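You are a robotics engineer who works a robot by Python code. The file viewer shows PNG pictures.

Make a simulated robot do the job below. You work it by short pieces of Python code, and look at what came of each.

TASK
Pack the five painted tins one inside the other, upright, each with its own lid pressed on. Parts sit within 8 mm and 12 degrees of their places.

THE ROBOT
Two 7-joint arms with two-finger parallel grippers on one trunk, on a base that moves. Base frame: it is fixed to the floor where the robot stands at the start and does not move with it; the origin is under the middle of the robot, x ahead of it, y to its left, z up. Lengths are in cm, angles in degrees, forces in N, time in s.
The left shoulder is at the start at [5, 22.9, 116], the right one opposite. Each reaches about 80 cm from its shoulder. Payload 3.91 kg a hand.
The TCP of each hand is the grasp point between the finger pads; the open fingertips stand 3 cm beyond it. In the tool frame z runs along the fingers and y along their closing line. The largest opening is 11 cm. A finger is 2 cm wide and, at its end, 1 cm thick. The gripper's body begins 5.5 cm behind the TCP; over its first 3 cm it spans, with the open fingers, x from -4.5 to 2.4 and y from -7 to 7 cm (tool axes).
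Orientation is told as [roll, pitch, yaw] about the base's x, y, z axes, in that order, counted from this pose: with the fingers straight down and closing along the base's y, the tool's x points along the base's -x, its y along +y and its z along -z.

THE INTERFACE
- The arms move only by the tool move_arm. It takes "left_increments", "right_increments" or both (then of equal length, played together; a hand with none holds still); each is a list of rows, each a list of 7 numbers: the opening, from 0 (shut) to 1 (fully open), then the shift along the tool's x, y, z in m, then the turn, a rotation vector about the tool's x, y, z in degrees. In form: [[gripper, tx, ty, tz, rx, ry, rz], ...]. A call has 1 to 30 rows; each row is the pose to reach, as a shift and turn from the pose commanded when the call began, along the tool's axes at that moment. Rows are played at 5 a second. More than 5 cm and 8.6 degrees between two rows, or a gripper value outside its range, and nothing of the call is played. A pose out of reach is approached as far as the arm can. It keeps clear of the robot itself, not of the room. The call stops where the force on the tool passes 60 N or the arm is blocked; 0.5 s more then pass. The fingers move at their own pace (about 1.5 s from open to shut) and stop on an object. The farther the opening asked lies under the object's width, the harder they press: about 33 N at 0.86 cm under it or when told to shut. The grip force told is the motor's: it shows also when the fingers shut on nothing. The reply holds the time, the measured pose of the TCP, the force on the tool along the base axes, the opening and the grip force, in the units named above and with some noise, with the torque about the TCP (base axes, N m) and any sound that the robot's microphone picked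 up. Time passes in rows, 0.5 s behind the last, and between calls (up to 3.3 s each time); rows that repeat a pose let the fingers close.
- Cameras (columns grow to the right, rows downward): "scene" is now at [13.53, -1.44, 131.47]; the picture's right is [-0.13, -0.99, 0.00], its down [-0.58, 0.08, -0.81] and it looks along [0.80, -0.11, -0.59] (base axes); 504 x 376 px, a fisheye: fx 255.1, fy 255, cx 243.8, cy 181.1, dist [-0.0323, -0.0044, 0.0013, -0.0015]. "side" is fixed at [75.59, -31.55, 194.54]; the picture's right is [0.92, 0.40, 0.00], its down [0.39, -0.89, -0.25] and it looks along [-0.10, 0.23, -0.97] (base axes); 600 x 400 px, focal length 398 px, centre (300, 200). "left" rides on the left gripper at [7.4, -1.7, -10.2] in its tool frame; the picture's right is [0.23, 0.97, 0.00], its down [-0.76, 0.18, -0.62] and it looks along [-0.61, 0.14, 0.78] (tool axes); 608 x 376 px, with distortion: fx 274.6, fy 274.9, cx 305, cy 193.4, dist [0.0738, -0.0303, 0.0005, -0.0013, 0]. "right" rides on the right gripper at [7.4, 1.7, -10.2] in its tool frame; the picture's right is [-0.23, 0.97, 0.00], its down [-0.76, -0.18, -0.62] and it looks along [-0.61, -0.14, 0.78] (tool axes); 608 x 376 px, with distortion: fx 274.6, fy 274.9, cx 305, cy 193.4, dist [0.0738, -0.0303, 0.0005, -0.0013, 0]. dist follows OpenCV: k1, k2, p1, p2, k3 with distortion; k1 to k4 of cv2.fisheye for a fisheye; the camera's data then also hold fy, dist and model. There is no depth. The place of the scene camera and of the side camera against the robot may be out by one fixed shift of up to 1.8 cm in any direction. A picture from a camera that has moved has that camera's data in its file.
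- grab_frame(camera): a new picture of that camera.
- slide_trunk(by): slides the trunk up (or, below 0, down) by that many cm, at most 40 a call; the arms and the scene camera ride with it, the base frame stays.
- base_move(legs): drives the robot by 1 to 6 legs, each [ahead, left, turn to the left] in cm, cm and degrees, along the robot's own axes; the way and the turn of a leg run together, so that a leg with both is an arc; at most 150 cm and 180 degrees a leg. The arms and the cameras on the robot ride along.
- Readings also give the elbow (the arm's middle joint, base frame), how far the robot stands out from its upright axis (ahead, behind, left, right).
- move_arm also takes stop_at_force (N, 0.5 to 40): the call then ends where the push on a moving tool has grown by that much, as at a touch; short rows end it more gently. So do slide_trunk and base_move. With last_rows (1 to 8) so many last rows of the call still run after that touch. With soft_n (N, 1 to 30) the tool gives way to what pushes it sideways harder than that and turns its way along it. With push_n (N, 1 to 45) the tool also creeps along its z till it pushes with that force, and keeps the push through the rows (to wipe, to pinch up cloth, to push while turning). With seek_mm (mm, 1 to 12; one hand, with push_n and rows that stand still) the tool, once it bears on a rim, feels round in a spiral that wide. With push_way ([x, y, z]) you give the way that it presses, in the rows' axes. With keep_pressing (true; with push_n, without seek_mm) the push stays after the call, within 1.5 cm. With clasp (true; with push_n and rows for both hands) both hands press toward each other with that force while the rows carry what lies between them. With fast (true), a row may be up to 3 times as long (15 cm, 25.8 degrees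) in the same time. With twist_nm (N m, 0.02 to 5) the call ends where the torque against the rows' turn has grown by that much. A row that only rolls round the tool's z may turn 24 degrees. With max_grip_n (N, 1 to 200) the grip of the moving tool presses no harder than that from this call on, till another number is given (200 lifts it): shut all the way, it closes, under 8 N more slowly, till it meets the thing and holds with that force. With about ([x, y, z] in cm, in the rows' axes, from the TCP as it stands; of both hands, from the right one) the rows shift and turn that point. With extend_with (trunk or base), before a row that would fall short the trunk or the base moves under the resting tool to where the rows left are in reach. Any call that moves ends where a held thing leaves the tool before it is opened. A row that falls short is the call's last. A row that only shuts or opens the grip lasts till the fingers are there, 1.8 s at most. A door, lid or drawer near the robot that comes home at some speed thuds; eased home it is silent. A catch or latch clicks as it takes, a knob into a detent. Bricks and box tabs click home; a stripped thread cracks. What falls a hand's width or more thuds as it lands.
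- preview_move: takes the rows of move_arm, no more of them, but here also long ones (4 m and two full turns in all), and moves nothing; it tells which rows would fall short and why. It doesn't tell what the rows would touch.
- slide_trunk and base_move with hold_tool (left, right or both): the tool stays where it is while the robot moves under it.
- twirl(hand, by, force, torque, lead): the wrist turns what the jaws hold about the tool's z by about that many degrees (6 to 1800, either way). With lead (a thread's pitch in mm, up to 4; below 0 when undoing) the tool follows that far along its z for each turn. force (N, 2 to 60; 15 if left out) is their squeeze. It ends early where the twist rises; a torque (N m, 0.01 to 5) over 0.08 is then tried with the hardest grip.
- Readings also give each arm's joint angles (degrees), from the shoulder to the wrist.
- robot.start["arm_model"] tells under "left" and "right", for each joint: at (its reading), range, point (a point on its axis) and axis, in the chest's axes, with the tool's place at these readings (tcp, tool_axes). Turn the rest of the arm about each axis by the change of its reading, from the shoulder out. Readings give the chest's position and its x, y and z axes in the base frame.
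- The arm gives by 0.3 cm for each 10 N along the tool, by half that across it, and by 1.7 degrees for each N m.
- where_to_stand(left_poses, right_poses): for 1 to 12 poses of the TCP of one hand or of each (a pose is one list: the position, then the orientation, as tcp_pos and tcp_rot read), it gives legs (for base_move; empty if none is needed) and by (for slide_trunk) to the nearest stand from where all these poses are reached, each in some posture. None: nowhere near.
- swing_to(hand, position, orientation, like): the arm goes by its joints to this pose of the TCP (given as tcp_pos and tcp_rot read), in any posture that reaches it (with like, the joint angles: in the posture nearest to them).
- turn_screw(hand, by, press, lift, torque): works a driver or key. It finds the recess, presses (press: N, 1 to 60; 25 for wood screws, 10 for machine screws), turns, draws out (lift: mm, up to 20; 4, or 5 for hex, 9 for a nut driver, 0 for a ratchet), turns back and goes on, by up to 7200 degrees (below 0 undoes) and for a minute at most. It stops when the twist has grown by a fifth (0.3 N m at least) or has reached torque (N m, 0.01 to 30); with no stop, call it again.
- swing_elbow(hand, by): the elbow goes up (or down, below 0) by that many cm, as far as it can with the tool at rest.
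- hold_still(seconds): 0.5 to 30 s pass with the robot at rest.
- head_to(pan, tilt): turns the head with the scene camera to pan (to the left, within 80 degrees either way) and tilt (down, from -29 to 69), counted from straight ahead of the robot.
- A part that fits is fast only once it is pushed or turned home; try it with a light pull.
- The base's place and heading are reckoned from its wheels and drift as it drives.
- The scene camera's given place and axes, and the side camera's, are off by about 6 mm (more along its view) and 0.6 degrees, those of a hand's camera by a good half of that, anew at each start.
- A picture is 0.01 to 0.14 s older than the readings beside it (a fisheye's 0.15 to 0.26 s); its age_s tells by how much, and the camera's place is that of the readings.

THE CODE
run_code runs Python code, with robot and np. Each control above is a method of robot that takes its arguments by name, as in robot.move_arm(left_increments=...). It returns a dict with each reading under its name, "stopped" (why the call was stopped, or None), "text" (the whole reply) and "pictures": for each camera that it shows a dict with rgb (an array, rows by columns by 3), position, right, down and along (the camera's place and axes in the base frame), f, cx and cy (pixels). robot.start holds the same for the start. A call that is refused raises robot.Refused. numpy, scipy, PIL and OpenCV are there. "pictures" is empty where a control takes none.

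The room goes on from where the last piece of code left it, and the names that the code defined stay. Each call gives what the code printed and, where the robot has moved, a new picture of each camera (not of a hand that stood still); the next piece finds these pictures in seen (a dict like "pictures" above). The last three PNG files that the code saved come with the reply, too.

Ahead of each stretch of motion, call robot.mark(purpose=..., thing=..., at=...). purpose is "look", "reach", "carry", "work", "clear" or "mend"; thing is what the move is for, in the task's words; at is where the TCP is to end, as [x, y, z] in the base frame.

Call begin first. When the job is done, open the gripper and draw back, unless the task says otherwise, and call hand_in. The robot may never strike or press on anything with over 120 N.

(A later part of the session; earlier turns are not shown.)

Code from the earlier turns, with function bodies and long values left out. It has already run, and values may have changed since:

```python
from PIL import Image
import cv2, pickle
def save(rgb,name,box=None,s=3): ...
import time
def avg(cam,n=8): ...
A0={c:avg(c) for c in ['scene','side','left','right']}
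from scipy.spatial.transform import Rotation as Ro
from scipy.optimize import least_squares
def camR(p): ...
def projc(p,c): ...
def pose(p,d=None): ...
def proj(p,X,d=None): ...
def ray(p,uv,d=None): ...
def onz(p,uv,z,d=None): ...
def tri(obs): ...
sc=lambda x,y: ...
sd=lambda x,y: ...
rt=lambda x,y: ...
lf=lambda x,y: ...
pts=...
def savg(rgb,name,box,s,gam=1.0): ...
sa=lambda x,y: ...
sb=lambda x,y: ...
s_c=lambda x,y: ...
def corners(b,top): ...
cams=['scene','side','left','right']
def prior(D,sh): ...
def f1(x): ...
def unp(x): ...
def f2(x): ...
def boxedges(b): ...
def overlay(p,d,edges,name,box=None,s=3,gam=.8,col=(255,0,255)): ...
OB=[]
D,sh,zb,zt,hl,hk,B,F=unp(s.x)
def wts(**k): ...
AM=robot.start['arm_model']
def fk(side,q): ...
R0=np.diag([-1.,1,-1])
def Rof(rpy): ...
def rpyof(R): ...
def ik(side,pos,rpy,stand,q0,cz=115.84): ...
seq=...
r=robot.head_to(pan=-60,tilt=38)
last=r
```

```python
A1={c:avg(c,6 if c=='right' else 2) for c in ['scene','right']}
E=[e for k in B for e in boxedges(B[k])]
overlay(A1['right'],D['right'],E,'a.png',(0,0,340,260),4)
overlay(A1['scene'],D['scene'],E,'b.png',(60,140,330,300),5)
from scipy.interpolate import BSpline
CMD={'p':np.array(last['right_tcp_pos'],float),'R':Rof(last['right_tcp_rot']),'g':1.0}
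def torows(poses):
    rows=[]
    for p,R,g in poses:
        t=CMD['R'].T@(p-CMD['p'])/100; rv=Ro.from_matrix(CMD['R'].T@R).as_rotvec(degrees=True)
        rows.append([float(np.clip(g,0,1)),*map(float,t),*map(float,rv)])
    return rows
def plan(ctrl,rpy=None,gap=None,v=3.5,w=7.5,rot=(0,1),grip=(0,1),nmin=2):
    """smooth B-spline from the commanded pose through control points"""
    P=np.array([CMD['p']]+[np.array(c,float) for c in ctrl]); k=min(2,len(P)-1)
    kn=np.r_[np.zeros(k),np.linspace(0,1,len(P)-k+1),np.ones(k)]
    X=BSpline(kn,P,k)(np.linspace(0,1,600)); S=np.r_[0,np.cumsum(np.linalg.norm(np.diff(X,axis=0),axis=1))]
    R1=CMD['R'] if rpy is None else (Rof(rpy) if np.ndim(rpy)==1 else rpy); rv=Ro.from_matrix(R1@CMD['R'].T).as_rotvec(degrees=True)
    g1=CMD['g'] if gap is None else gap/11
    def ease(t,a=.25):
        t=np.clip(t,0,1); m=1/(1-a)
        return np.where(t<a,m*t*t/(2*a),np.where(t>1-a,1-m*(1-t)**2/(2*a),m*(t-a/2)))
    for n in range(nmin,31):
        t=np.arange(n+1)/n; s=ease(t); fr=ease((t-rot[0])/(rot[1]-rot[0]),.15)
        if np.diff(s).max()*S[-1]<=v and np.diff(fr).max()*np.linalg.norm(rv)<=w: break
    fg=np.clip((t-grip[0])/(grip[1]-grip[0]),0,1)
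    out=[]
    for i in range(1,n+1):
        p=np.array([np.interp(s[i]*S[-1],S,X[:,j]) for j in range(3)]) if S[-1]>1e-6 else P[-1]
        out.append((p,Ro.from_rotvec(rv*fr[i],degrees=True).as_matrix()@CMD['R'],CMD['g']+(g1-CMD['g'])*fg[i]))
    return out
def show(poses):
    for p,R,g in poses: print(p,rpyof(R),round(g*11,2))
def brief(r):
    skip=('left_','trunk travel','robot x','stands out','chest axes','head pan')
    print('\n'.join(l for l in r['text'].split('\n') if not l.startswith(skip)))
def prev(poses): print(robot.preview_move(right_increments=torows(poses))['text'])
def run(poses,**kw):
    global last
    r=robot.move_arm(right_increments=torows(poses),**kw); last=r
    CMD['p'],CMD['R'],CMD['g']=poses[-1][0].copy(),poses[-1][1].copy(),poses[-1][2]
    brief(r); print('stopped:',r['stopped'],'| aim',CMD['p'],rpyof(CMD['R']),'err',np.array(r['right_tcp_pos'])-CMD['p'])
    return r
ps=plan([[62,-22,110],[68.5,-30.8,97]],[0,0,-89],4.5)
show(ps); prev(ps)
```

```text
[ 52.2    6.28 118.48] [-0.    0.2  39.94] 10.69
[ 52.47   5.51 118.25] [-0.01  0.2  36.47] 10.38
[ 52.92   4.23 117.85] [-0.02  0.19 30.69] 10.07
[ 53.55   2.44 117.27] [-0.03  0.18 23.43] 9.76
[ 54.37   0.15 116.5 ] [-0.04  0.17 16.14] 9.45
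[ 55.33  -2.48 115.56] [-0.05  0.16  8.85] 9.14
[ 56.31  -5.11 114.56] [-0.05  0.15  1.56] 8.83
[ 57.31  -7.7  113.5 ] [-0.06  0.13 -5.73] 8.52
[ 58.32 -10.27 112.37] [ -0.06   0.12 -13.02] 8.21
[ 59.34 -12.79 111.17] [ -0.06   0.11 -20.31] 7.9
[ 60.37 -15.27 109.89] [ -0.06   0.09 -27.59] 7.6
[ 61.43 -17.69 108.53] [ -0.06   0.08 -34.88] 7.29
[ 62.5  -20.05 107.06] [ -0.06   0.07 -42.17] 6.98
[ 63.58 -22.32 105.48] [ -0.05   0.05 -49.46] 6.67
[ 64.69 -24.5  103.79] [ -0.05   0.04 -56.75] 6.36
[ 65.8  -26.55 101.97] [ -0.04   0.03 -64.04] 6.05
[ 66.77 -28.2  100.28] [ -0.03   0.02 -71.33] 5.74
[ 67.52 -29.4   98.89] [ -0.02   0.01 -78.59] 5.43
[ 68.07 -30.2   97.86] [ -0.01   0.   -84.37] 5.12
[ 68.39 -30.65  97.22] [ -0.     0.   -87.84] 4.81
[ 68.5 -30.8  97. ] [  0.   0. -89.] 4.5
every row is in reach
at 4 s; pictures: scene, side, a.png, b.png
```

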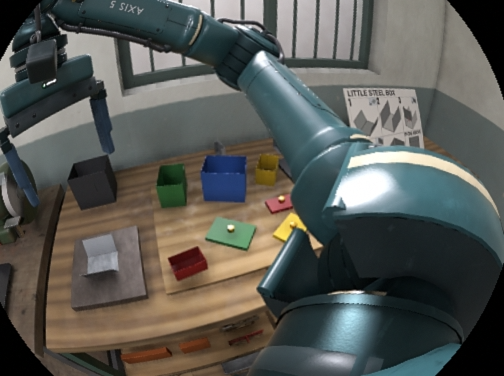

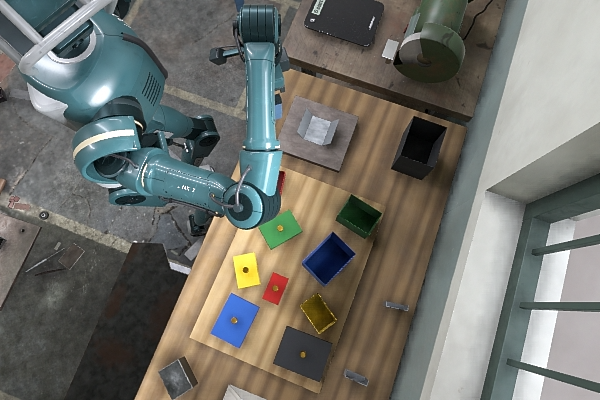

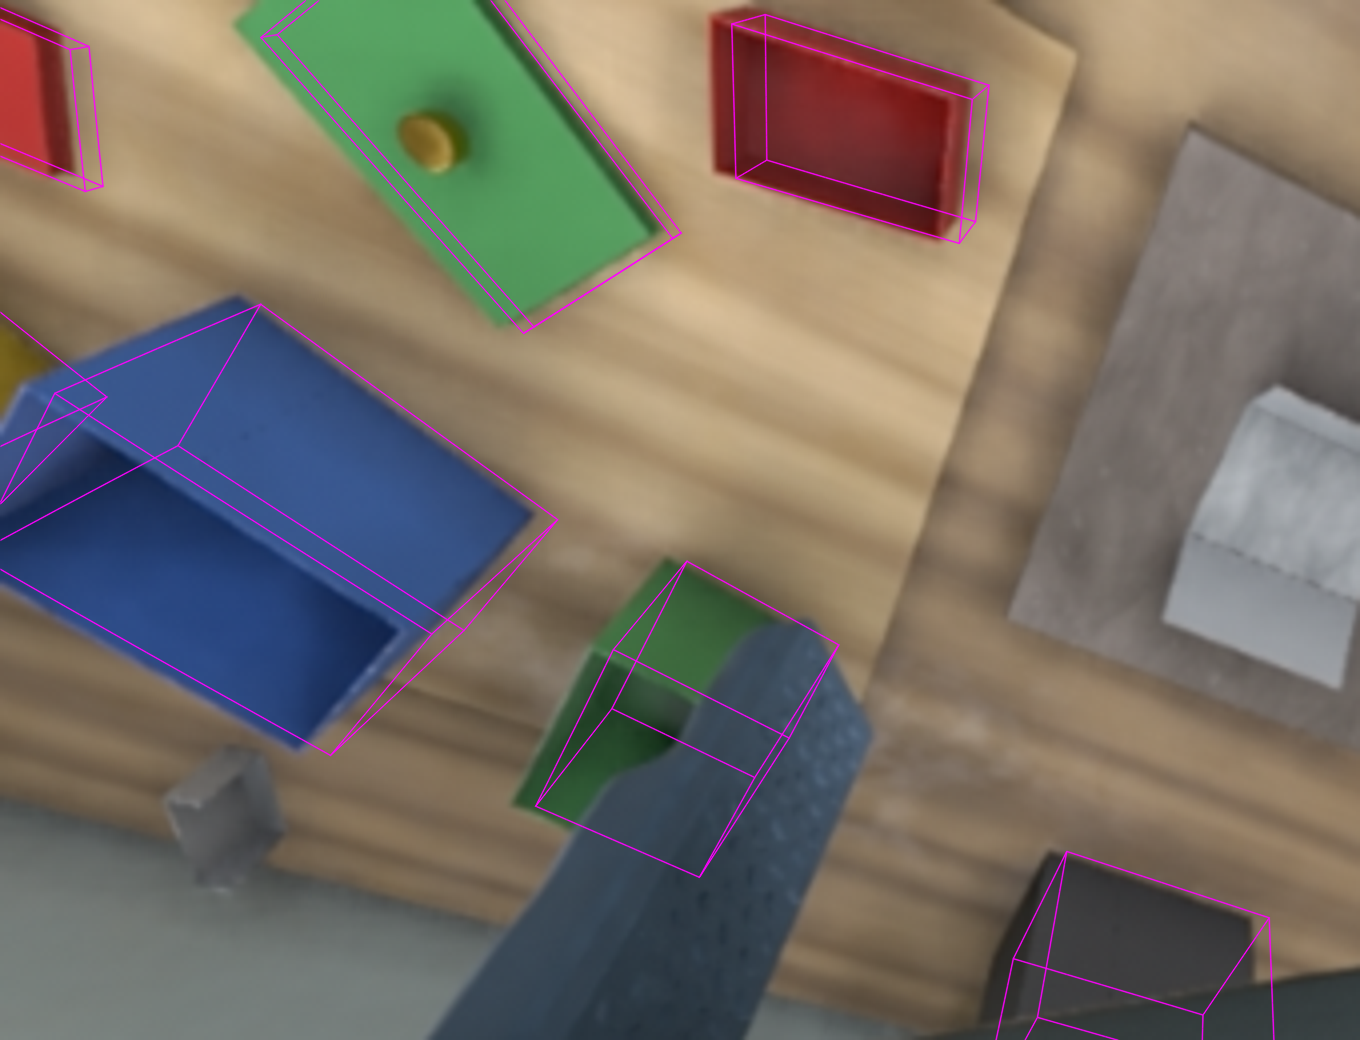

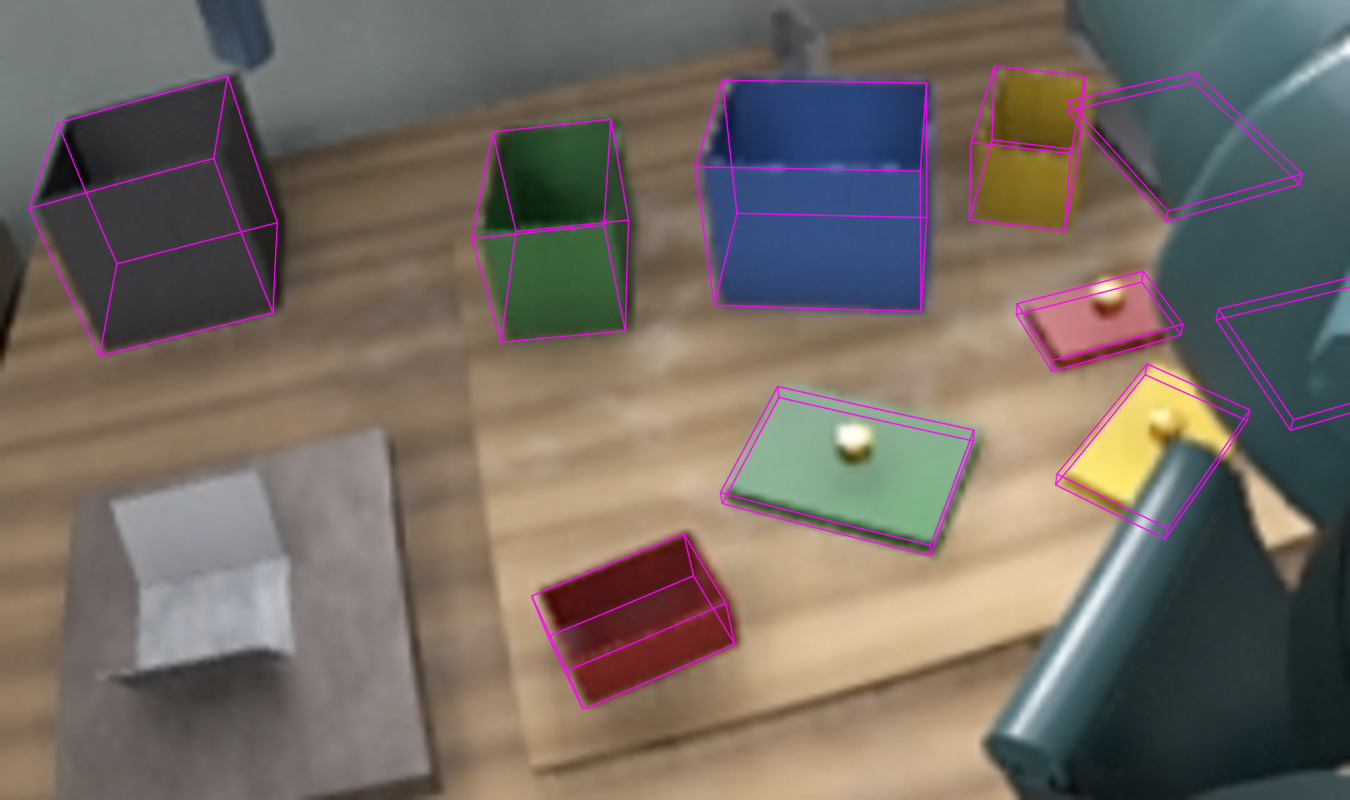

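```python
robot.mark(purpose='reach',thing='red lid',at=[68.7,-31.3,90])
ps=plan([[62,-22,110],[68.7,-31.3,96]],[0,0,-89],4.5)
r=run(ps)
V={'v1':A1['right']}
def snap(name,n=6):
    p=avg('right',n); p['tcp']=np.array(last['right_tcp_pos']); p['rot']=np.array(last['right_tcp_rot']); p['gap']=last['right_finger_gap']; p['q']=last['right_joint angles']; p['cmd']=(CMD['p'].copy(),CMD['R'].copy()); V[name]=p; return p
V['v1'].update(tcp=np.array([52.09,6.54,118.565]),rot=np.array([-.05,.2,41.1]),gap=10.99)
p=snap('v2')
overlay(p,D['right'],E,'a.png',None,2.5)
print(p['position'],p['right'],p['down'],p['along'])
```

```text
time_s: 8.6
right_tcp_pos: [68.61, -31.36, 96.07]
right_tcp_rot: [-0.2, 0.3, -89.2]
right_wrist_force: [-0.2, 0.0, 0.2]
right_moment: [0.01, 0.0, -0.03]
right_finger_gap: 4.51
right_grasp_force: 0.0
right_joint angles: [108.3, 111.6, -103.6, 107.3, -95.1, 95.3, -53.5]
right_elbow: [43.74, -47.86, 112.83]
right joints allow a turn about the tool's z of: [220.0, -110.0]
chest position: [12.37, -5.79, 115.95]
stopped: None | aim [ 68.7 -31.3  96. ] [  0.   0. -89.] err [-0.09 -0.06  0.07]
[ 70.42 -23.88 106.33] [ 0.98 -0.21 -0.  ] [-0.17 -0.77  0.62] [-0.13 -0.61 -0.78]
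at 9 s; pictures: scene, right, side, a.png
```

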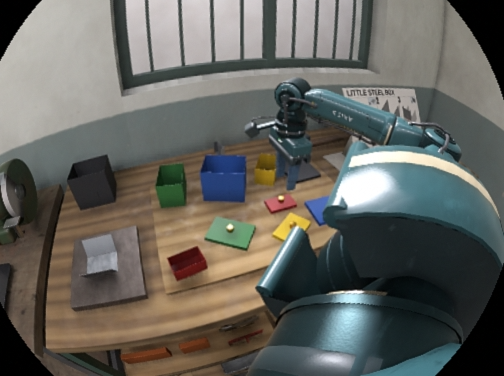

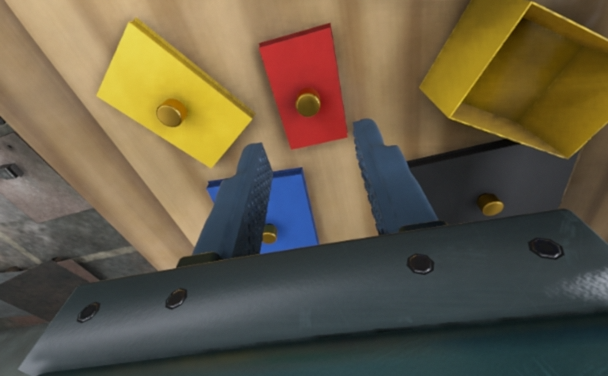

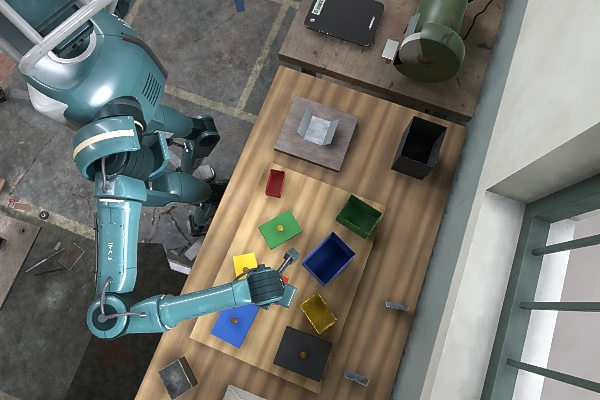

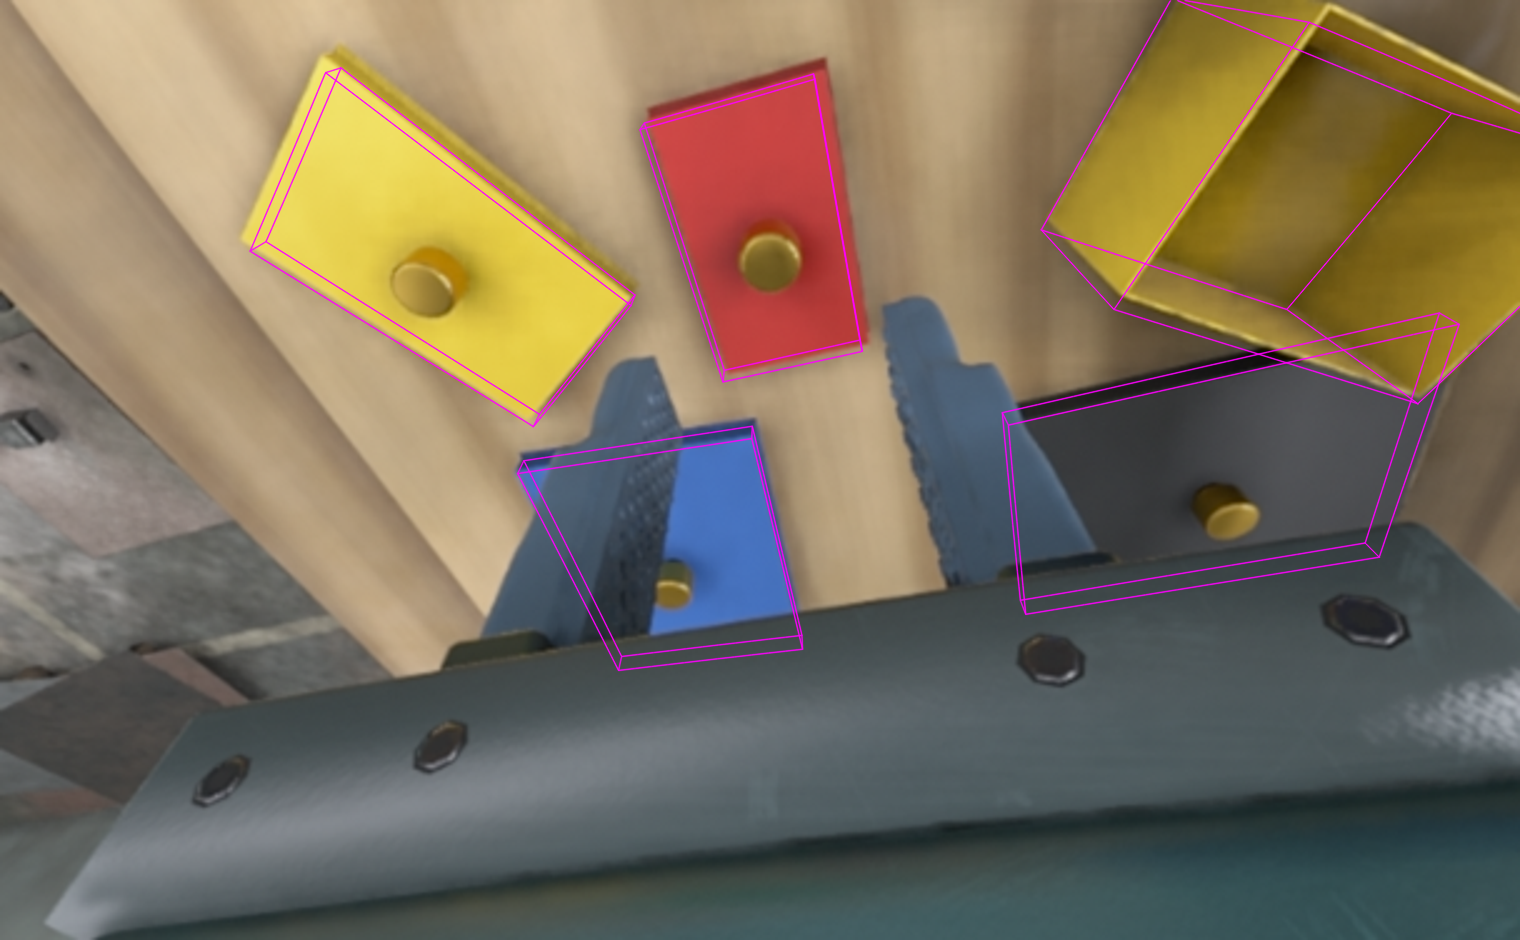

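```python
a1=lambda x,y:np.array([x/4,y/4]); a2=lambda x,y:np.array([x/2.5,y/2.5]); b1=lambda x,y:np.array([60+x/5,140+y/5])
for c in cams: V['0'+c]=A0[c]; A0[c]['cam']=c; A0[c]['ep']=0
V['1scene']=A1['scene']; V['1scene']['cam']='scene'
PR={}   # name -> value
SIG={}  # name -> (mean, sigma)
for c in cams: PR['D'+c]=D[c].copy()
SIG['Dright']=SIG['Dleft']=(np.zeros(6),np.array([.2,.2,.3,.25,.25,.25]))
SIG['Dscene']=SIG['Dside']=(np.zeros(6),np.array([.35,.35,.6,.4,.4,.4]))
PR['sh']=np.zeros(3);SIG['sh']=(np.zeros(3),np.ones(3))
PR['odo']=np.zeros(3);SIG['odo']=(np.zeros(3),np.array([.5,.5,1.]))
PR['zb']=np.array([zb]);PR['zt']=np.array([zt]);PR['hl']=np.array([hl]);PR['hk']=np.array([hk])
for k in B: PR['p'+k]=B[k][:3].copy(); PR['s'+k]=B[k][3:6].copy() if k[0]=='T' else B[k][3:5].copy()
def vpose(n,P):
    p=V[n]; c=p.get('cam','right')
    if '_R' not in p: p['_R']=camR(p)
    R=p['_R']; d=P['D'+c]; t=p['position']+R@d[:3]; R=R@Ro.from_rotvec(np.radians(d[3:])).as_matrix()
    if c in('scene','side'): t=t+P['sh']
    if p.get('ep',1)==0:
        o=P['odo']; Rz=Ro.from_rotvec([0,0,np.radians(o[2])]).as_matrix(); t=Rz@t+[o[0],o[1],0]; R=Rz@R
    if 'n'+n in P:
        e=P['n'+n]; t=t+e[:3]; R=Ro.from_rotvec(np.radians(e[3:])).as_matrix()@R
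    return R,t
def addnoise(n,s=(.06,.12)): PR['n'+n]=np.zeros(6); SIG['n'+n]=(np.zeros(6),np.array([s[0]]*3+[s[1]]*3))
for n in('v1','v2','0right'): addnoise(n)
addnoise('1scene',(.1,.2))
def boxof(k,P):
    t=k[:2]; s=P['s'+t]
    z0=P['z'+k][0] if 'z'+k in P else (P['zt'][0] if k=='Tk' else P['zb'][0])
    return np.r_[P['p'+k],s[0],s[1],s[2] if t[0]=='T' else P['hl'][0],z0]
def verts(k,P):
    b=boxof(k,P); X=np.r_[corners(b,0),corners(b,1),[[b[0],b[1],b[6]+b[5]+P['hk'][0]]]]
    if 't'+k in P:
        c=X[4:8].mean(0); X=(X-c)@Ro.from_rotvec(np.radians(np.r_[P['t'+k],0])).as_matrix().T+c
    return X
def vproj(n,X,P=None):
    R,t=vpose(n,P or PR); return projc(V[n],(np.atleast_2d(X)-t)@R)
CO=[('0'+c,k,i+4*top,uv,.5) for k,c,uv,top,i in OB]
for n in 'gyrbk':
    for c,uv in pts[n+'knob'].items(): CO.append(('0'+c,'L'+n,8,uv,.6))
def addc(n,k,lst,sg=.5):
    for uv,top in lst:
        if top==2: i=8
        else: i=4*top+int(np.argmin(np.linalg.norm(vproj(n,verts(k,PR)[4*top:4*top+4])-uv,axis=1)))
        CO.append((n,k,i,uv,sg))
addc('v1','Tr',[(a1(711,15),1),(a1(714,172),1),(a1(942,239),1),(a1(953,93),1),(a1(748,6),0),(a1(971,82),0)])
addc('v1','Lg',[(a1(234,24),1),(a1(500,327),1),(a1(650,236),1),(a1(427,143),2)])
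addc('v1','Tb',[(a1(239,293),0),(a1(536,514),0),(a1(21,385),1),(a1(299,751),1)])
addc('v1','Tg',[(a1(667,556),0),(a1(592,647),1),(a1(511,804),1)])
addc('v1','Tk',[(a1(1051,850),0),(a1(1251,916),0)])
addc('v1','Lr',[(a1(52,176),1),(a1(75,172),0)])
addc('v2','Lr',[(a2(648,108),0),(a2(827,58),0),(a2(827,67),1),(a2(869,343),1),(a2(729,375),1),(a2(770,262),2)])
addc('v2','Ly',[(a2(339,45),0),(a2(323,56),1),(a2(241,238),1),(a2(532,420),1),(a2(633,297),1),(a2(423,287),2)])
addc('v2','Lb',[(a2(521,453),0),(a2(756,419),0),(a2(671,592),2)])
addc('v2','Ty',[(a2(1047,220),0),(a2(1120,297),1),(a2(1329,3),1),(a2(1419,398),1)])
addc('v2','Lk',[(a2(1232,520),2)])
EO=[]  # edge observations (view,obj,i,j,rays,sigma)
EXTRA=[]
def solve(keys=None,views=None,verbose=True,nfev=25):
    keys=list(keys or PR); sz=[len(PR[k]) for k in keys]; ix=np.r_[0,np.cumsum(sz)]
    co=[o for o in CO if views is None or o[0] in views]; eo=[o for o in EO if views is None or o[0] in views]
    vs=set(o[0] for o in co+eo); ks=set(o[1] for o in co+eo)
    cg={n:[o for o in co if o[0]==n] for n in vs}
    def f(x):
        P=dict(PR); P.update({k:x[ix[j]:ix[j+1]] for j,k in enumerate(keys)})
        r=[(P[k]-SIG[k][0])/SIG[k][1] for k in keys if k in SIG]
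        ps={n:vpose(n,P) for n in vs}; X={k:verts(k,P) for k in ks}
        for n in sorted(vs):
            g=cg[n]
            if g:
                R,t=ps[n]; r.append(((projc(V[n],(np.array([X[o[1]][o[2]] for o in g])-t)@R)-[o[3] for o in g])/np.array([o[4] for o in g])[:,None]).ravel())
        for n,k,i,j,ry,sg in eo:
            R,t=ps[n]; N=np.cross(X[k][i]-t,X[k][j]-t)@R; r.append(ry@N/np.linalg.norm(N)*V[n]['f']/sg)
        for e in EXTRA: r.append(np.atleast_1d(e(P)))
        return np.concatenate(r)
    s=least_squares(f,np.concatenate([PR[k] for k in keys]),loss='soft_l1',f_scale=1.5,max_nfev=nfev,x_scale='jac')
    for j,k in enumerate(keys): PR[k]=s.x[ix[j]:ix[j+1]].copy()
    sd=np.sqrt(np.abs(np.diag(np.linalg.pinv(s.jac.T@s.jac))))
    print('rms',np.std(s.fun).round(2),len(s.fun))
    if verbose:
        for j,k in enumerate(keys): print(k,PR[k],'+-',sd[ix[j]:ix[j+1]])
t=time.time();solve();print(time.time()-t)
savg(V['v2']['rgb'],'a.png',(200,10,440,250),6,.8)
```

```text
rms 0.76 404
Dscene [-0.02 -0.1   0.62  0.74 -0.51  0.02] +- [0.3  0.32 0.46 0.19 0.21 0.15]
Dside [-0.07 -0.14  0.06 -0.17 -0.16 -0.13] +- [0.32 0.33 0.43 0.21 0.21 0.21]
Dleft [ 0.04  0.14 -0.   -0.19  0.09 -0.51] +- [0.17 0.19 0.26 0.25 0.2  0.3 ]
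Dright [-0.1   0.09  0.65 -0.04 -0.44  0.11] +- [0.11 0.17 0.25 0.13 0.18 0.17]
sh [ 0.74  0.86 -0.07] +- [0.44 0.35 0.46]
odo [ 0.17  0.11 -0.37] +- [0.18 0.24 0.19]
zb [85.93] +- [0.31]
zt [84.95] +- [0.36]
hl [0.81] +- [0.04]
hk [1.47] +- [0.04]
pTk [89.76 19.52 92.61] +- [0.25 0.21 0.44]
sTk [11.99  9.21 11.15] +- [0.1  0.11 0.14]
pTg [ 81.67  -4.84 170.11] +- [0.16 0.14 0.4 ]
sTg [9.52 6.77 7.1 ] +- [0.09 0.08 0.08]
pTb [ 78.57 -18.85  68.26] +- [0.14 0.13 0.39]
sTb [10.92  7.96  9.14] +- [0.07 0.1  0.07]
pTr [ 57.03  -4.71 102.52] +- [0.09 0.08 0.39]
sTr [6.93 4.09 3.05] +- [0.05 0.05 0.08]
pTy [ 81.4  -32.07 148.76] +- [0.15 0.15 0.3 ]
sTy [8.23 5.52 5.19] +- [0.07 0.04 0.07]
pLg [ 63.47 -15.83  53.96] +- [0.09 0.09 0.34]
sLg [9.84 7.05] +- [0.06 0.07]
pLy [ 59.74 -29.66 125.36] +- [0.09 0.1  0.3 ]
sLy [8.66 5.77] +- [0.05 0.05]
pLr [ 68.81 -30.86  90.99] +- [0.11 0.12 0.33]
sLr [7.38 4.53] +- [0.05 0.05]
pLb [ 62.5  -42.38  87.4 ] +- [0.13 0.14 0.36]
sLb [11.33  8.48] +- [0.1  0.07]
pLk [ 81.89 -42.81   2.86] +- [0.16 0.19 0.44]
sLk [12.5   9.66] +- [0.12 0.11]
nv1 [ 0.01  0.01 -0.   -0.01 -0.01  0.04] +- [0.06 0.06 0.06 0.11 0.1  0.11]
nv2 [-0.01 -0.01 -0.01 -0.07 -0.01  0.01] +- [0.06 0.06 0.06 0.12 0.11 0.1 ]
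n0right [-0.01 -0.01  0.   -0.04  0.07 -0.13] +- [0.06 0.06 0.06 0.11 0.11 0.15]
n1scene [ 0. -0.  0.  0.  0. -0.] +- [0.1 0.1 0.1 0.2 0.2 0.2]
1.9358177185058594
at 9 s; pictures: a.png
```

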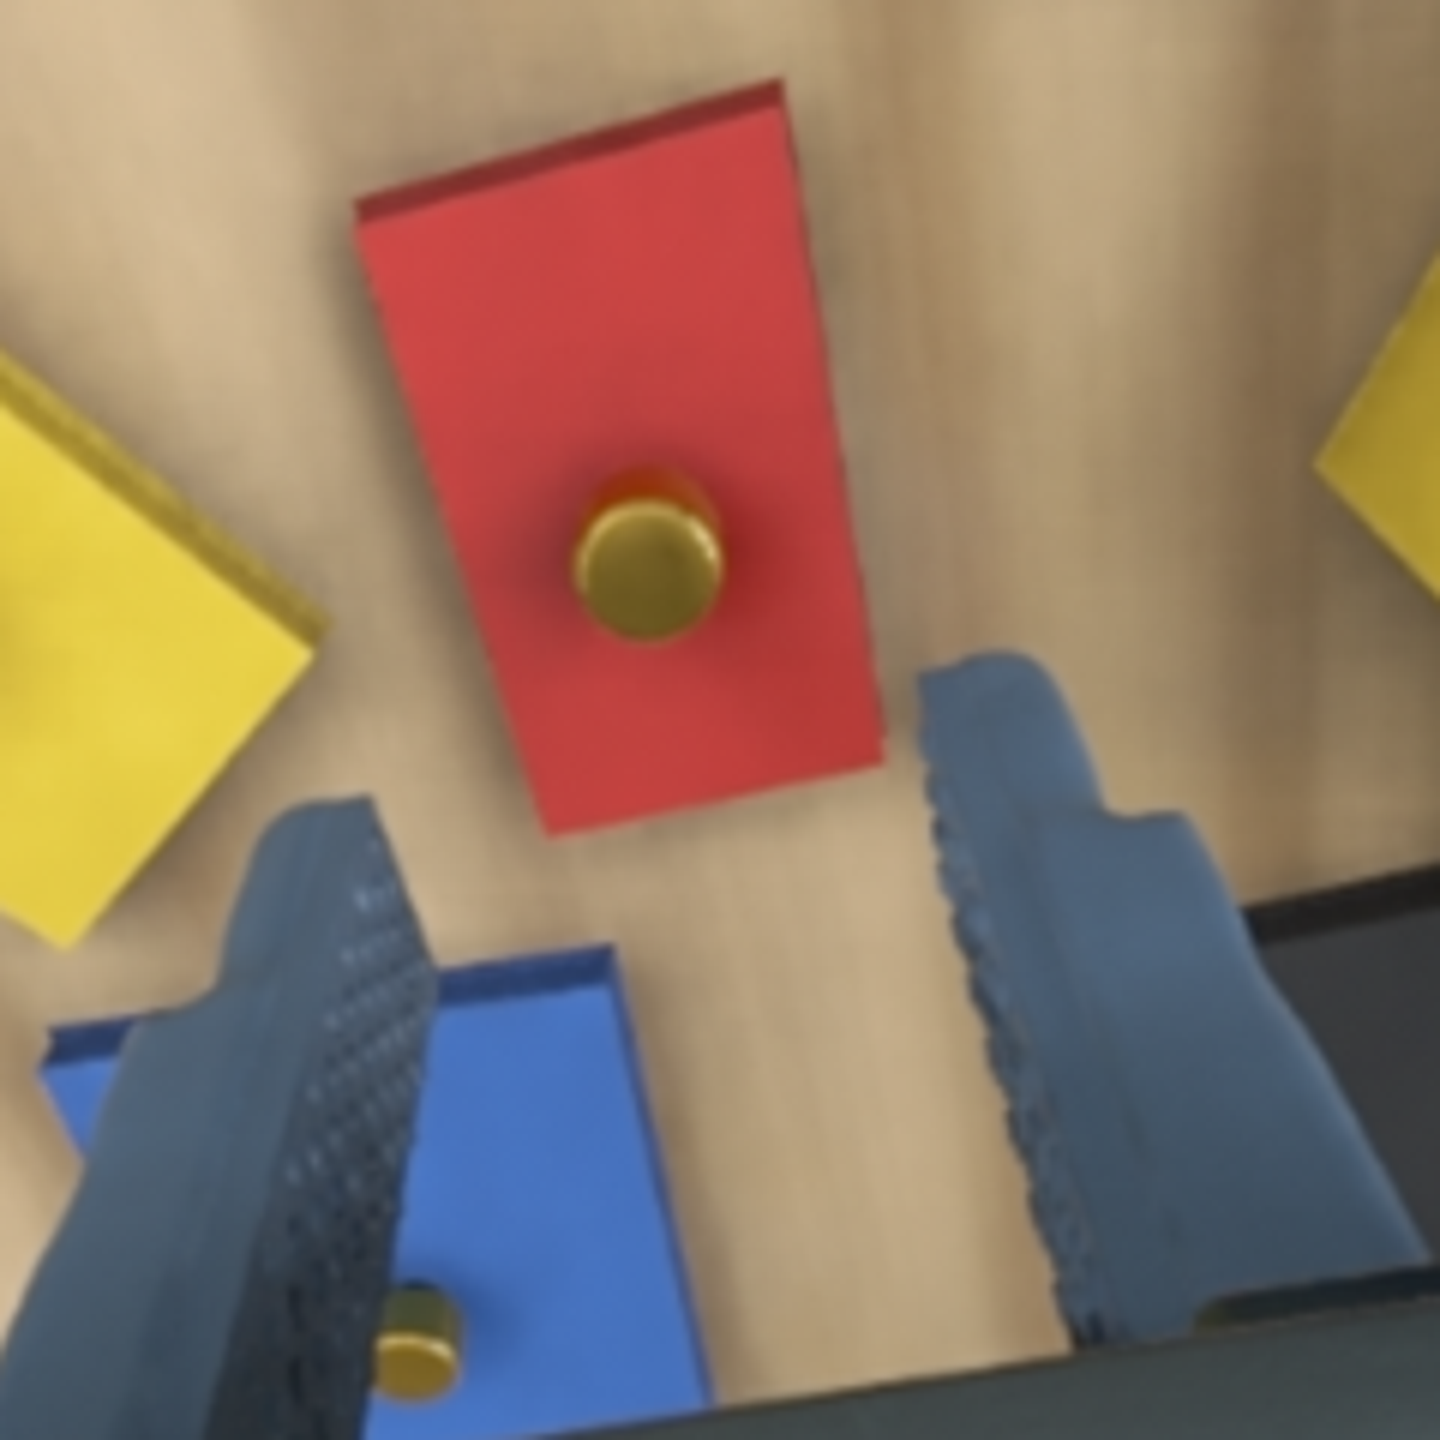

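```python
from scipy.ndimage import map_coordinates, gaussian_filter1d
V['0right'].update(tcp=np.array(robot.start['right_tcp_pos']),rot=np.array(robot.start['right_tcp_rot']),gap=10.99)
np.set_printoptions(precision=3)
Ts=[];Rs=[]
for n in('0right','v1','v2'):
    Rt=Rof(V[n]['rot']); Ts.append(Rt.T@(V[n]['position']-V[n]['tcp'])); Rs.append(Rt.T@camR(V[n])); print(Ts[-1],Rs[-1].T.ravel())
np.set_printoptions(precision=2)
TC=np.mean(Ts,0); RC=Ro.from_matrix(Rs).mean().as_matrix()
def toolproj(X,P=None):
    d=(P or PR)['Dright']; t=TC+RC@d[:3]; R=RC@Ro.from_rotvec(np.radians(d[3:])).as_matrix(); return projc(V['v2'],(np.atleast_2d(X)-t)@R)
FO=[(1,-2.255,(262,142.5)),(-1,-2.255,(273.2,171.3)),(1,2.255,(353,122)),(1,-5.495,(203,155.3)),(-1,-5.495,(218,182.7)),(1,5.495,(423,106.3)),(-1,5.495,(422,143.3))]
PR['fing']=np.array([.9,0,3.]);SIG['fing']=(np.array([.9,0,3.]),np.array([.2,.08,.1]))
def fres(P):
    w,e,z=P['fing']; return ((toolproj([[a*w,y+np.sign(y)*e,z] for a,y,_ in FO],P)-[o[2] for o in FO])/.7).ravel()
print(fres(PR).reshape(-1,2)*.7)
EXTRA.append(fres)
def undist(p,uv):
    uv=np.atleast_2d(uv); x=np.c_[(uv[:,0]-p['cx'])/p['f'],(uv[:,1]-p['cy'])/p['f'],np.ones(len(uv))]
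    for _ in range(15):
        u=projc(p,x); Jx=(projc(p,x+[1e-5,0,0])-u)/1e-5; Jy=(projc(p,x+[0,1e-5,0])-u)/1e-5
        x[:,:2]+=np.linalg.solve(np.stack([Jx,Jy],2),(uv-u)[:,:,None])[:,:,0]
    return x
def gripmask(gap):
    m=np.zeros((376,608),np.uint8)
    cv2.fillPoly(m,[np.array([[10,376],[55,300],[80,270],[420,222],[585,195],[608,205],[608,376]])],1)
    for sg in(1,-1):
        for (z0,z1,th) in((-5.5,.3,1.75),(0,3,1.15)):
            X=[[x,sg*(gap/2+y),z] for x in(-1,1) for y in(-.05,th) for z in(z0,z1)]
            cv2.fillConvexPoly(m,cv2.convexHull(toolproj(X).round().astype(np.int32)),1)
    return cv2.dilate(m,np.ones((7,7),np.uint8))
def findedges(n,k,objs,rad=2.5,sg=.5,thr=7,mask=None,only=None):
    """sub-pixel edge points of box k in view n; objs may hide it"""
    global EO
    EO=[o for o in EO if not(o[0]==n and o[1]==k)]
    p=V[n]; img=np.asarray(p['rgb'],float); Hh,Ww=img.shape[:2]; R,t=vpose(n,PR); X=verts(k,PR)
    if mask is None: mask=gripmask(p['gap']) if p.get('cam','right')=='right' else np.zeros((Hh,Ww),np.uint8)
    cen=X[:4].mean(0); vis=[np.dot((X[i]+X[(i+1)%4])/2-cen,t-X[i])>0 for i in range(4)]
    ed=[]
    for i in range(4):
        j=(i+1)%4
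        u=vproj(n,np.array([(X[i]+X[j])/2,(X[4+i]+X[4+j])/2,.49*X[4+i]+.51*X[4+j]])); d=u[2]-u[1]; d/=np.linalg.norm(d); wpx=abs(d[0]*(u[0]-u[1])[1]-d[1]*(u[0]-u[1])[0])
        if vis[i]:
            ed.append((i,j))
            if k[0]=='L' and wpx>3.5: ed.append((4+i,4+j))
        else: ed.append((4+i,4+j))
        if k[0]=='T' and (vis[i] or vis[i-1]): ed.append((i,4+i))
    out=[]
    for i,j in ed:
        if only and not only(i,j): continue
        Q=np.linspace(X[i],X[j],200); cc=(Q-t)@R; ok=(cc[:,2]>1)&(np.hypot(cc[:,0],cc[:,1])<1.45*cc[:,2])
        if ok.sum()<10: continue
        Q=Q[ok]; U=vproj(n,Q); Sx=np.r_[0,np.cumsum(np.linalg.norm(np.diff(U,axis=0),axis=1))]
        if Sx[-1]<9: continue
        ii=np.clip(np.searchsorted(Sx,np.linspace(3.5,Sx[-1]-3.5,int(np.clip(Sx[-1]/4,2,20)))),1,len(Q)-2); got=[]
        for a in ii:
            u=U[a]
            if not(5<u[0]<Ww-5 and 5<u[1]<Hh-5) or mask[int(u[1]),int(u[0])]: continue
            hid=False
            for o in objs:
                b=boxof(o,PR); Rz=Ro.from_euler('z',b[2],degrees=True).as_matrix(); c0=np.array([b[0],b[1],b[6]+b[5]/2])
                bx=[] if o==k else [(c0,np.array(b[3:6])/2+[.2,.2,.05])]
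                if o[0]=='L': bx.append((c0+[0,0,b[5]/2+.8],np.array([.95,.95,.85])))
                for c1,hf in bx:
                    o0=(t-c1)@Rz; dd=(Q[a]-t)@Rz+1e-12; t1=(-hf-o0)/dd; t2=(hf-o0)/dd
                    lo=np.minimum(t1,t2).max(); hi=np.maximum(t1,t2).min()
                    if lo<hi and lo<.985 and hi>0 and not(o[0]=='T' and k[0]=='L' and o[1]==k[1] and hi>.99 and lo>.9): hid=True
            if hid: continue
            d=U[a+1]-U[a-1]; d/=np.linalg.norm(d); nn=np.array([-d[1],d[0]])
            ss=np.arange(-rad-1.5,rad+1.51,.125); G=u+ss[:,None,None]*nn+np.arange(-2,2.1,1)[None,:,None]*d
            pf=np.stack([map_coordinates(img[...,c],[G[...,1]-.5,G[...,0]-.5],order=1,mode='nearest').mean(1) for c in range(3)],1)
            g=np.linalg.norm(gaussian_filter1d(pf,4.5,axis=0,order=1,mode='nearest'),axis=1)*8
            pk=[m for m in range(1,len(ss)-1) if g[m]>=g[m-1] and g[m]>g[m+1] and abs(ss[m])<=rad and g[m]>thr]
            if not pk: continue
            m=max(pk,key=lambda m:g[m]*np.exp(-(ss[m]/rad)**2)); off=.5*(g[m-1]-g[m+1])/(g[m-1]-2*g[m]+g[m+1])
            got.append(u+nn*(ss[m]+off*.125))
        if len(got)>=2: EO.append((n,k,i,j,undist(p,np.array(got)),sg*np.sqrt(max(1,len(got)/4))))
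def draw(n,objs,name,box=None,s=2.5,gam=.8,lines=True):
    p=V[n]; R,t=vpose(n,PR); q=dict(p); q.update(position=t,right=R[:,0],down=R[:,1],along=R[:,2]); E=[]
    for k in objs:
        X=verts(k,PR); E+=[(X[i],X[(i+1)%4]) for i in range(4)]+[(X[4+i],X[4+(i+1)%4]) for i in range(4)]+[(X[i],X[4+i]) for i in range(4)]
        if k[0]=='L': a=np.linspace(0,2*np.pi,24); E.append(X[8]+np.c_[np.cos(a),np.sin(a),0*a]*.8)
    overlay(q,None,E if lines else [],name,box,s,gam); im=np.array(Image.open(name)); b=(0,0) if box is None else box[:2]
    for o in EO:
        if o[0]==n and o[1] in objs:
            for u in (projc(p,o[4])-b)*s-.5: cv2.circle(im,(int(u[0]*16),int(u[1]*16)),28,(0,255,255),-1,cv2.LINE_AA,4)
    Image.fromarray(im).save(name)
ALL=list(B)
for n,ks in {'v1':['Tr','Lg','Tb','Tg','Tk','Lr'],'v2':['Lr','Ly','Lb','Ty','Lk'],'0right':['Lg','Ly','Lr','Lb','Tr','Tb','Tg'],'0side':ALL,'0scene':[k for k in ALL if k!='Ty'],'1scene':['Tk','Tg','Tb','Ty','Tr','Lg','Lr']}.items():
    for k in ks: findedges(n,k,ALL,sg=.5 if n[0]=='v' else .8)
solve()
draw('v2',ALL,'a.png'); draw('v1',ALL,'b.png',(0,0,340,260),4)
```

```text
[  7.358   1.888 -10.244] [-0.225  0.974  0.    -0.761 -0.175 -0.624 -0.608 -0.141  0.781]
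[  7.397   1.608 -10.231] [-0.228  0.974 -0.004 -0.76  -0.18  -0.624 -0.609 -0.139  0.781]
[  7.508   1.879 -10.227] [-0.227  0.974 -0.002 -0.761 -0.179 -0.624 -0.608 -0.14   0.782]
[[-1.24 -0.91]
 [-1.64 -1.32]
 [-5.22  0.45]
 [-0.62 -1.34]
 [-0.83 -1.91]
 [-6.16  0.41]
 [-5.9  -2.81]]
rms 0.53 1854
Dscene [-0.12 -0.15  0.6   0.79 -0.41  0.04] +- [0.28 0.31 0.42 0.14 0.14 0.11]
Dside [-0.16 -0.16  0.28 -0.1  -0.2  -0.04] +- [0.32 0.32 0.39 0.19 0.18 0.16]
Dleft [ 0.03  0.12 -0.07 -0.17  0.06 -0.47] +- [0.16 0.18 0.25 0.23 0.18 0.27]
Dright [-0.28  0.02  0.8  -0.01 -0.37  0.18] +- [0.04 0.07 0.12 0.11 0.13 0.11]
sh [ 0.89  0.73 -0.39] +- [0.38 0.32 0.39]
odo [ 0.15  0.17 -0.37] +- [0.11 0.17 0.14]
zb [85.81] +- [0.16]
zt [84.91] +- [0.2]
hl [0.97] +- [0.02]
hk [1.41] +- [0.03]
pTk [89.65 19.29 92.46] +- [0.17 0.12 0.3 ]
sTk [12.09  9.26 11.09] +- [0.07 0.08 0.1 ]
pTg [ 81.56  -4.91 170.33] +- [0.11 0.08 0.3 ]
sTg [9.46 6.76 7.09] +- [0.07 0.05 0.07]
pTb [ 78.44 -18.86  68.2 ] +- [0.09 0.08 0.26]
sTb [10.89  7.87  9.2 ] +- [0.04 0.07 0.05]
pTr [ 57.    -4.78 102.37] +- [0.07 0.06 0.3 ]
sTr [6.91 4.09 3.14] +- [0.04 0.04 0.06]
pTy [ 81.28 -32.1  148.57] +- [0.09 0.1  0.21]
sTy [8.28 5.51 5.18] +- [0.05 0.03 0.04]
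pLg [ 63.39 -15.84  54.04] +- [0.07 0.06 0.26]
sLg [9.9  7.05] +- [0.04 0.04]
pLy [ 59.69 -29.63 125.37] +- [0.07 0.07 0.23]
sLy [8.56 5.75] +- [0.04 0.03]
pLr [ 68.71 -30.81  91.11] +- [0.06 0.08 0.24]
sLr [7.31 4.5 ] +- [0.03 0.03]
pLb [ 62.42 -42.31  87.45] +- [0.08 0.1  0.27]
sLb [11.22  8.45] +- [0.07 0.05]
pLk [ 81.7  -42.73   2.88] +- [0.1  0.13 0.32]
sLk [12.45  9.64] +- [0.08 0.07]
nv1 [-0.03  0.01  0.   -0.01  0.03  0.01] +- [0.06 0.06 0.06 0.09 0.09 0.09]
nv2 [ 0.01 -0.02 -0.01 -0.1  -0.05  0.01] +- [0.06 0.06 0.06 0.12 0.1  0.1 ]
n0right [ 0.01  0.    0.   -0.02  0.05 -0.12] +- [0.06 0.06 0.06 0.1  0.1  0.12]
n1scene [ 0.05  0.02 -0.   -0.01 -0.04  0.04] +- [0.09 0.09 0.09 0.1  0.09 0.13]
fing [0.93 0.06 2.99] +- [0.02 0.03 0.09]
at 9 s; pictures: a.png, b.png
```

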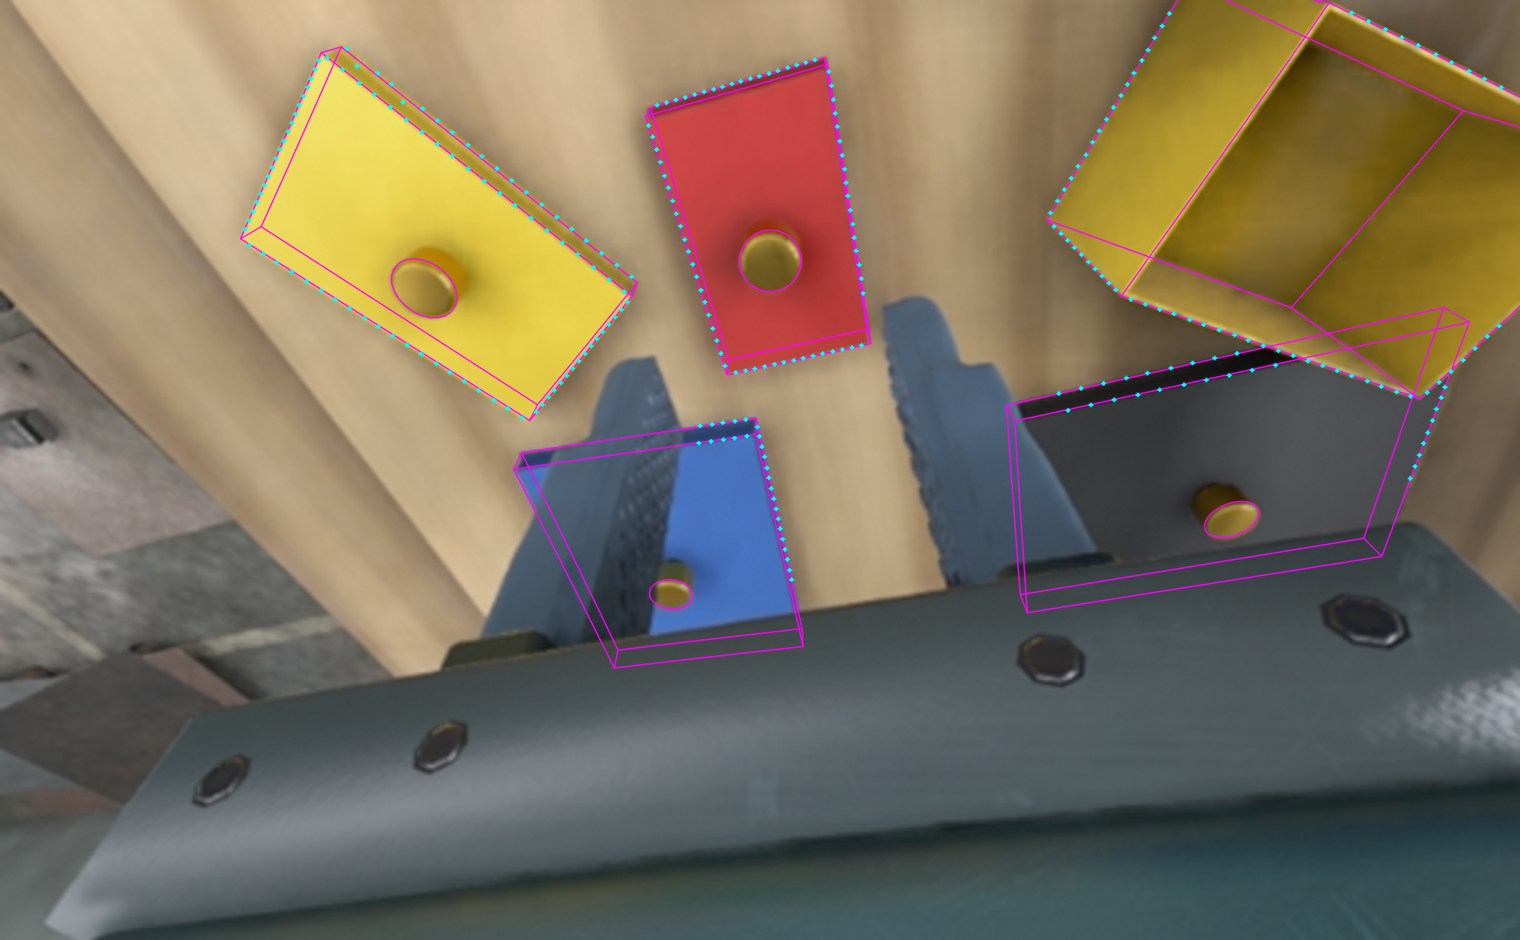

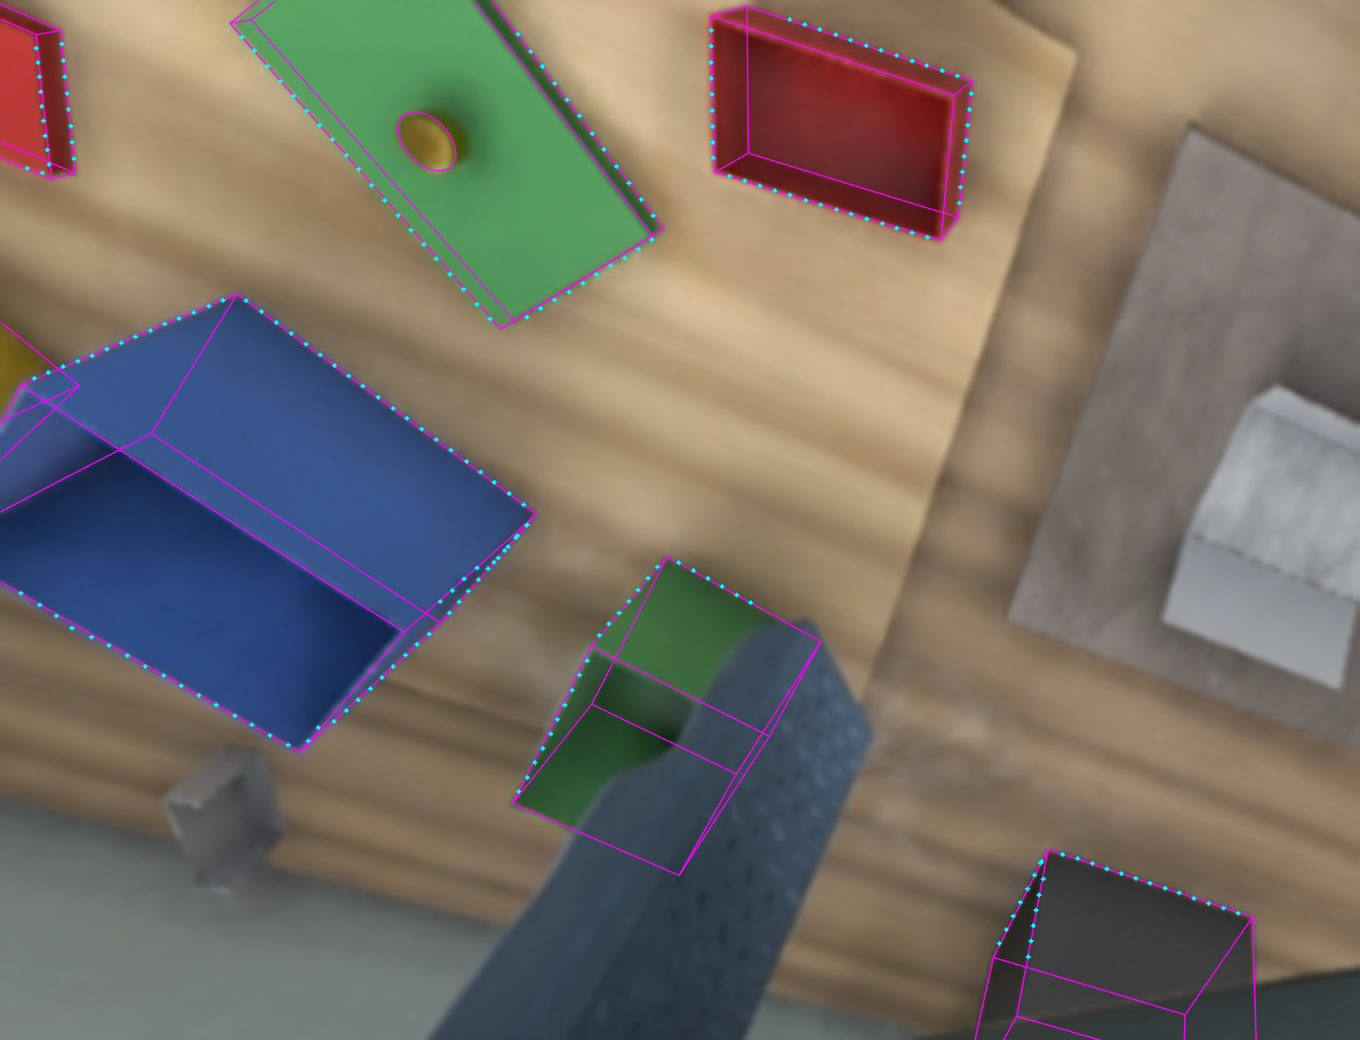

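```python
TC=np.array([7.405,1.71,-10.2])
a,b=np.radians(13.1),np.radians(38.6)
RC=np.array([[-np.sin(a),np.cos(a),0],[-np.cos(b)*np.cos(a),-np.cos(b)*np.sin(a),-np.sin(b)],[-np.sin(b)*np.cos(a),-np.sin(b)*np.sin(a),np.cos(b)]]).T
solve(verbose=False)
for k in('Dright','zb','hl','hk','pLr','pTr','fing'): print(k,PR[k])
def toolpose(n,P=None):
    P=P or PR; p=V[n]; R=camR(p)@RC.T; t=p['position']
    if 'n'+n in P:
        e=P['n'+n]; t=t+e[:3]; R=Ro.from_rotvec(np.radians(e[3:])).as_matrix()@R
    return t-R@TC,R
t,R=toolpose('v2'); print(t,rpyof(R),CMD['p'])
tg=np.r_[PR['pLr'][:2],PR['zb']+PR['hl']+3.2]
ps=plan([tg+[0,0,3],tg],[0,0,PR['pLr'][2]-180],3.0,v=1.8)
r=run(ps,stop_at_force=8)
p=snap('v3'); addnoise('v3'); t,R=toolpose('v3'); print(t,rpyof(R))
draw('v3',['Lr','Ly','Ty','Lb','Lk'],'a.png')
```

```text
rms 0.53 1854
Dright [-0.18  0.01  0.77 -0.04 -0.37  0.14]
zb [85.77]
hl [0.97]
hk [1.41]
pLr [ 68.79 -30.82  91.13]
pTr [ 57.03  -4.72 102.42]
fing [0.93 0.06 2.99]
[ 68.79 -31.28  96.09] [ -0.04   0.2  -89.25] [ 68.7 -31.3  96. ]
time_s: 11.4
right_tcp_pos: [68.72, -30.93, 90.03]
right_tcp_rot: [0.4, 0.0, -89.1]
right_wrist_force: [-0.1, 0.0, -1.2]
right_moment: [-0.04, 0.02, -0.01]
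right_finger_gap: 3.01
right_grasp_force: 0.1
right_joint angles: [106.7, 110.8, -114.0, 106.5, -98.2, 83.5, -52.3]
right_elbow: [44.16, -47.64, 112.59]
right joints allow a turn about the tool's z of: [220.0, -120.0]
chest position: [12.37, -5.8, 116.02]
stopped: None | aim [ 68.79 -30.82  89.94] [  0.     0.   -88.87] err [-0.07 -0.11  0.09]
[ 68.76 -30.76  90.04] [  0.23   0.07 -89.14]
at 11 s; pictures: scene, right, side, a.png
```

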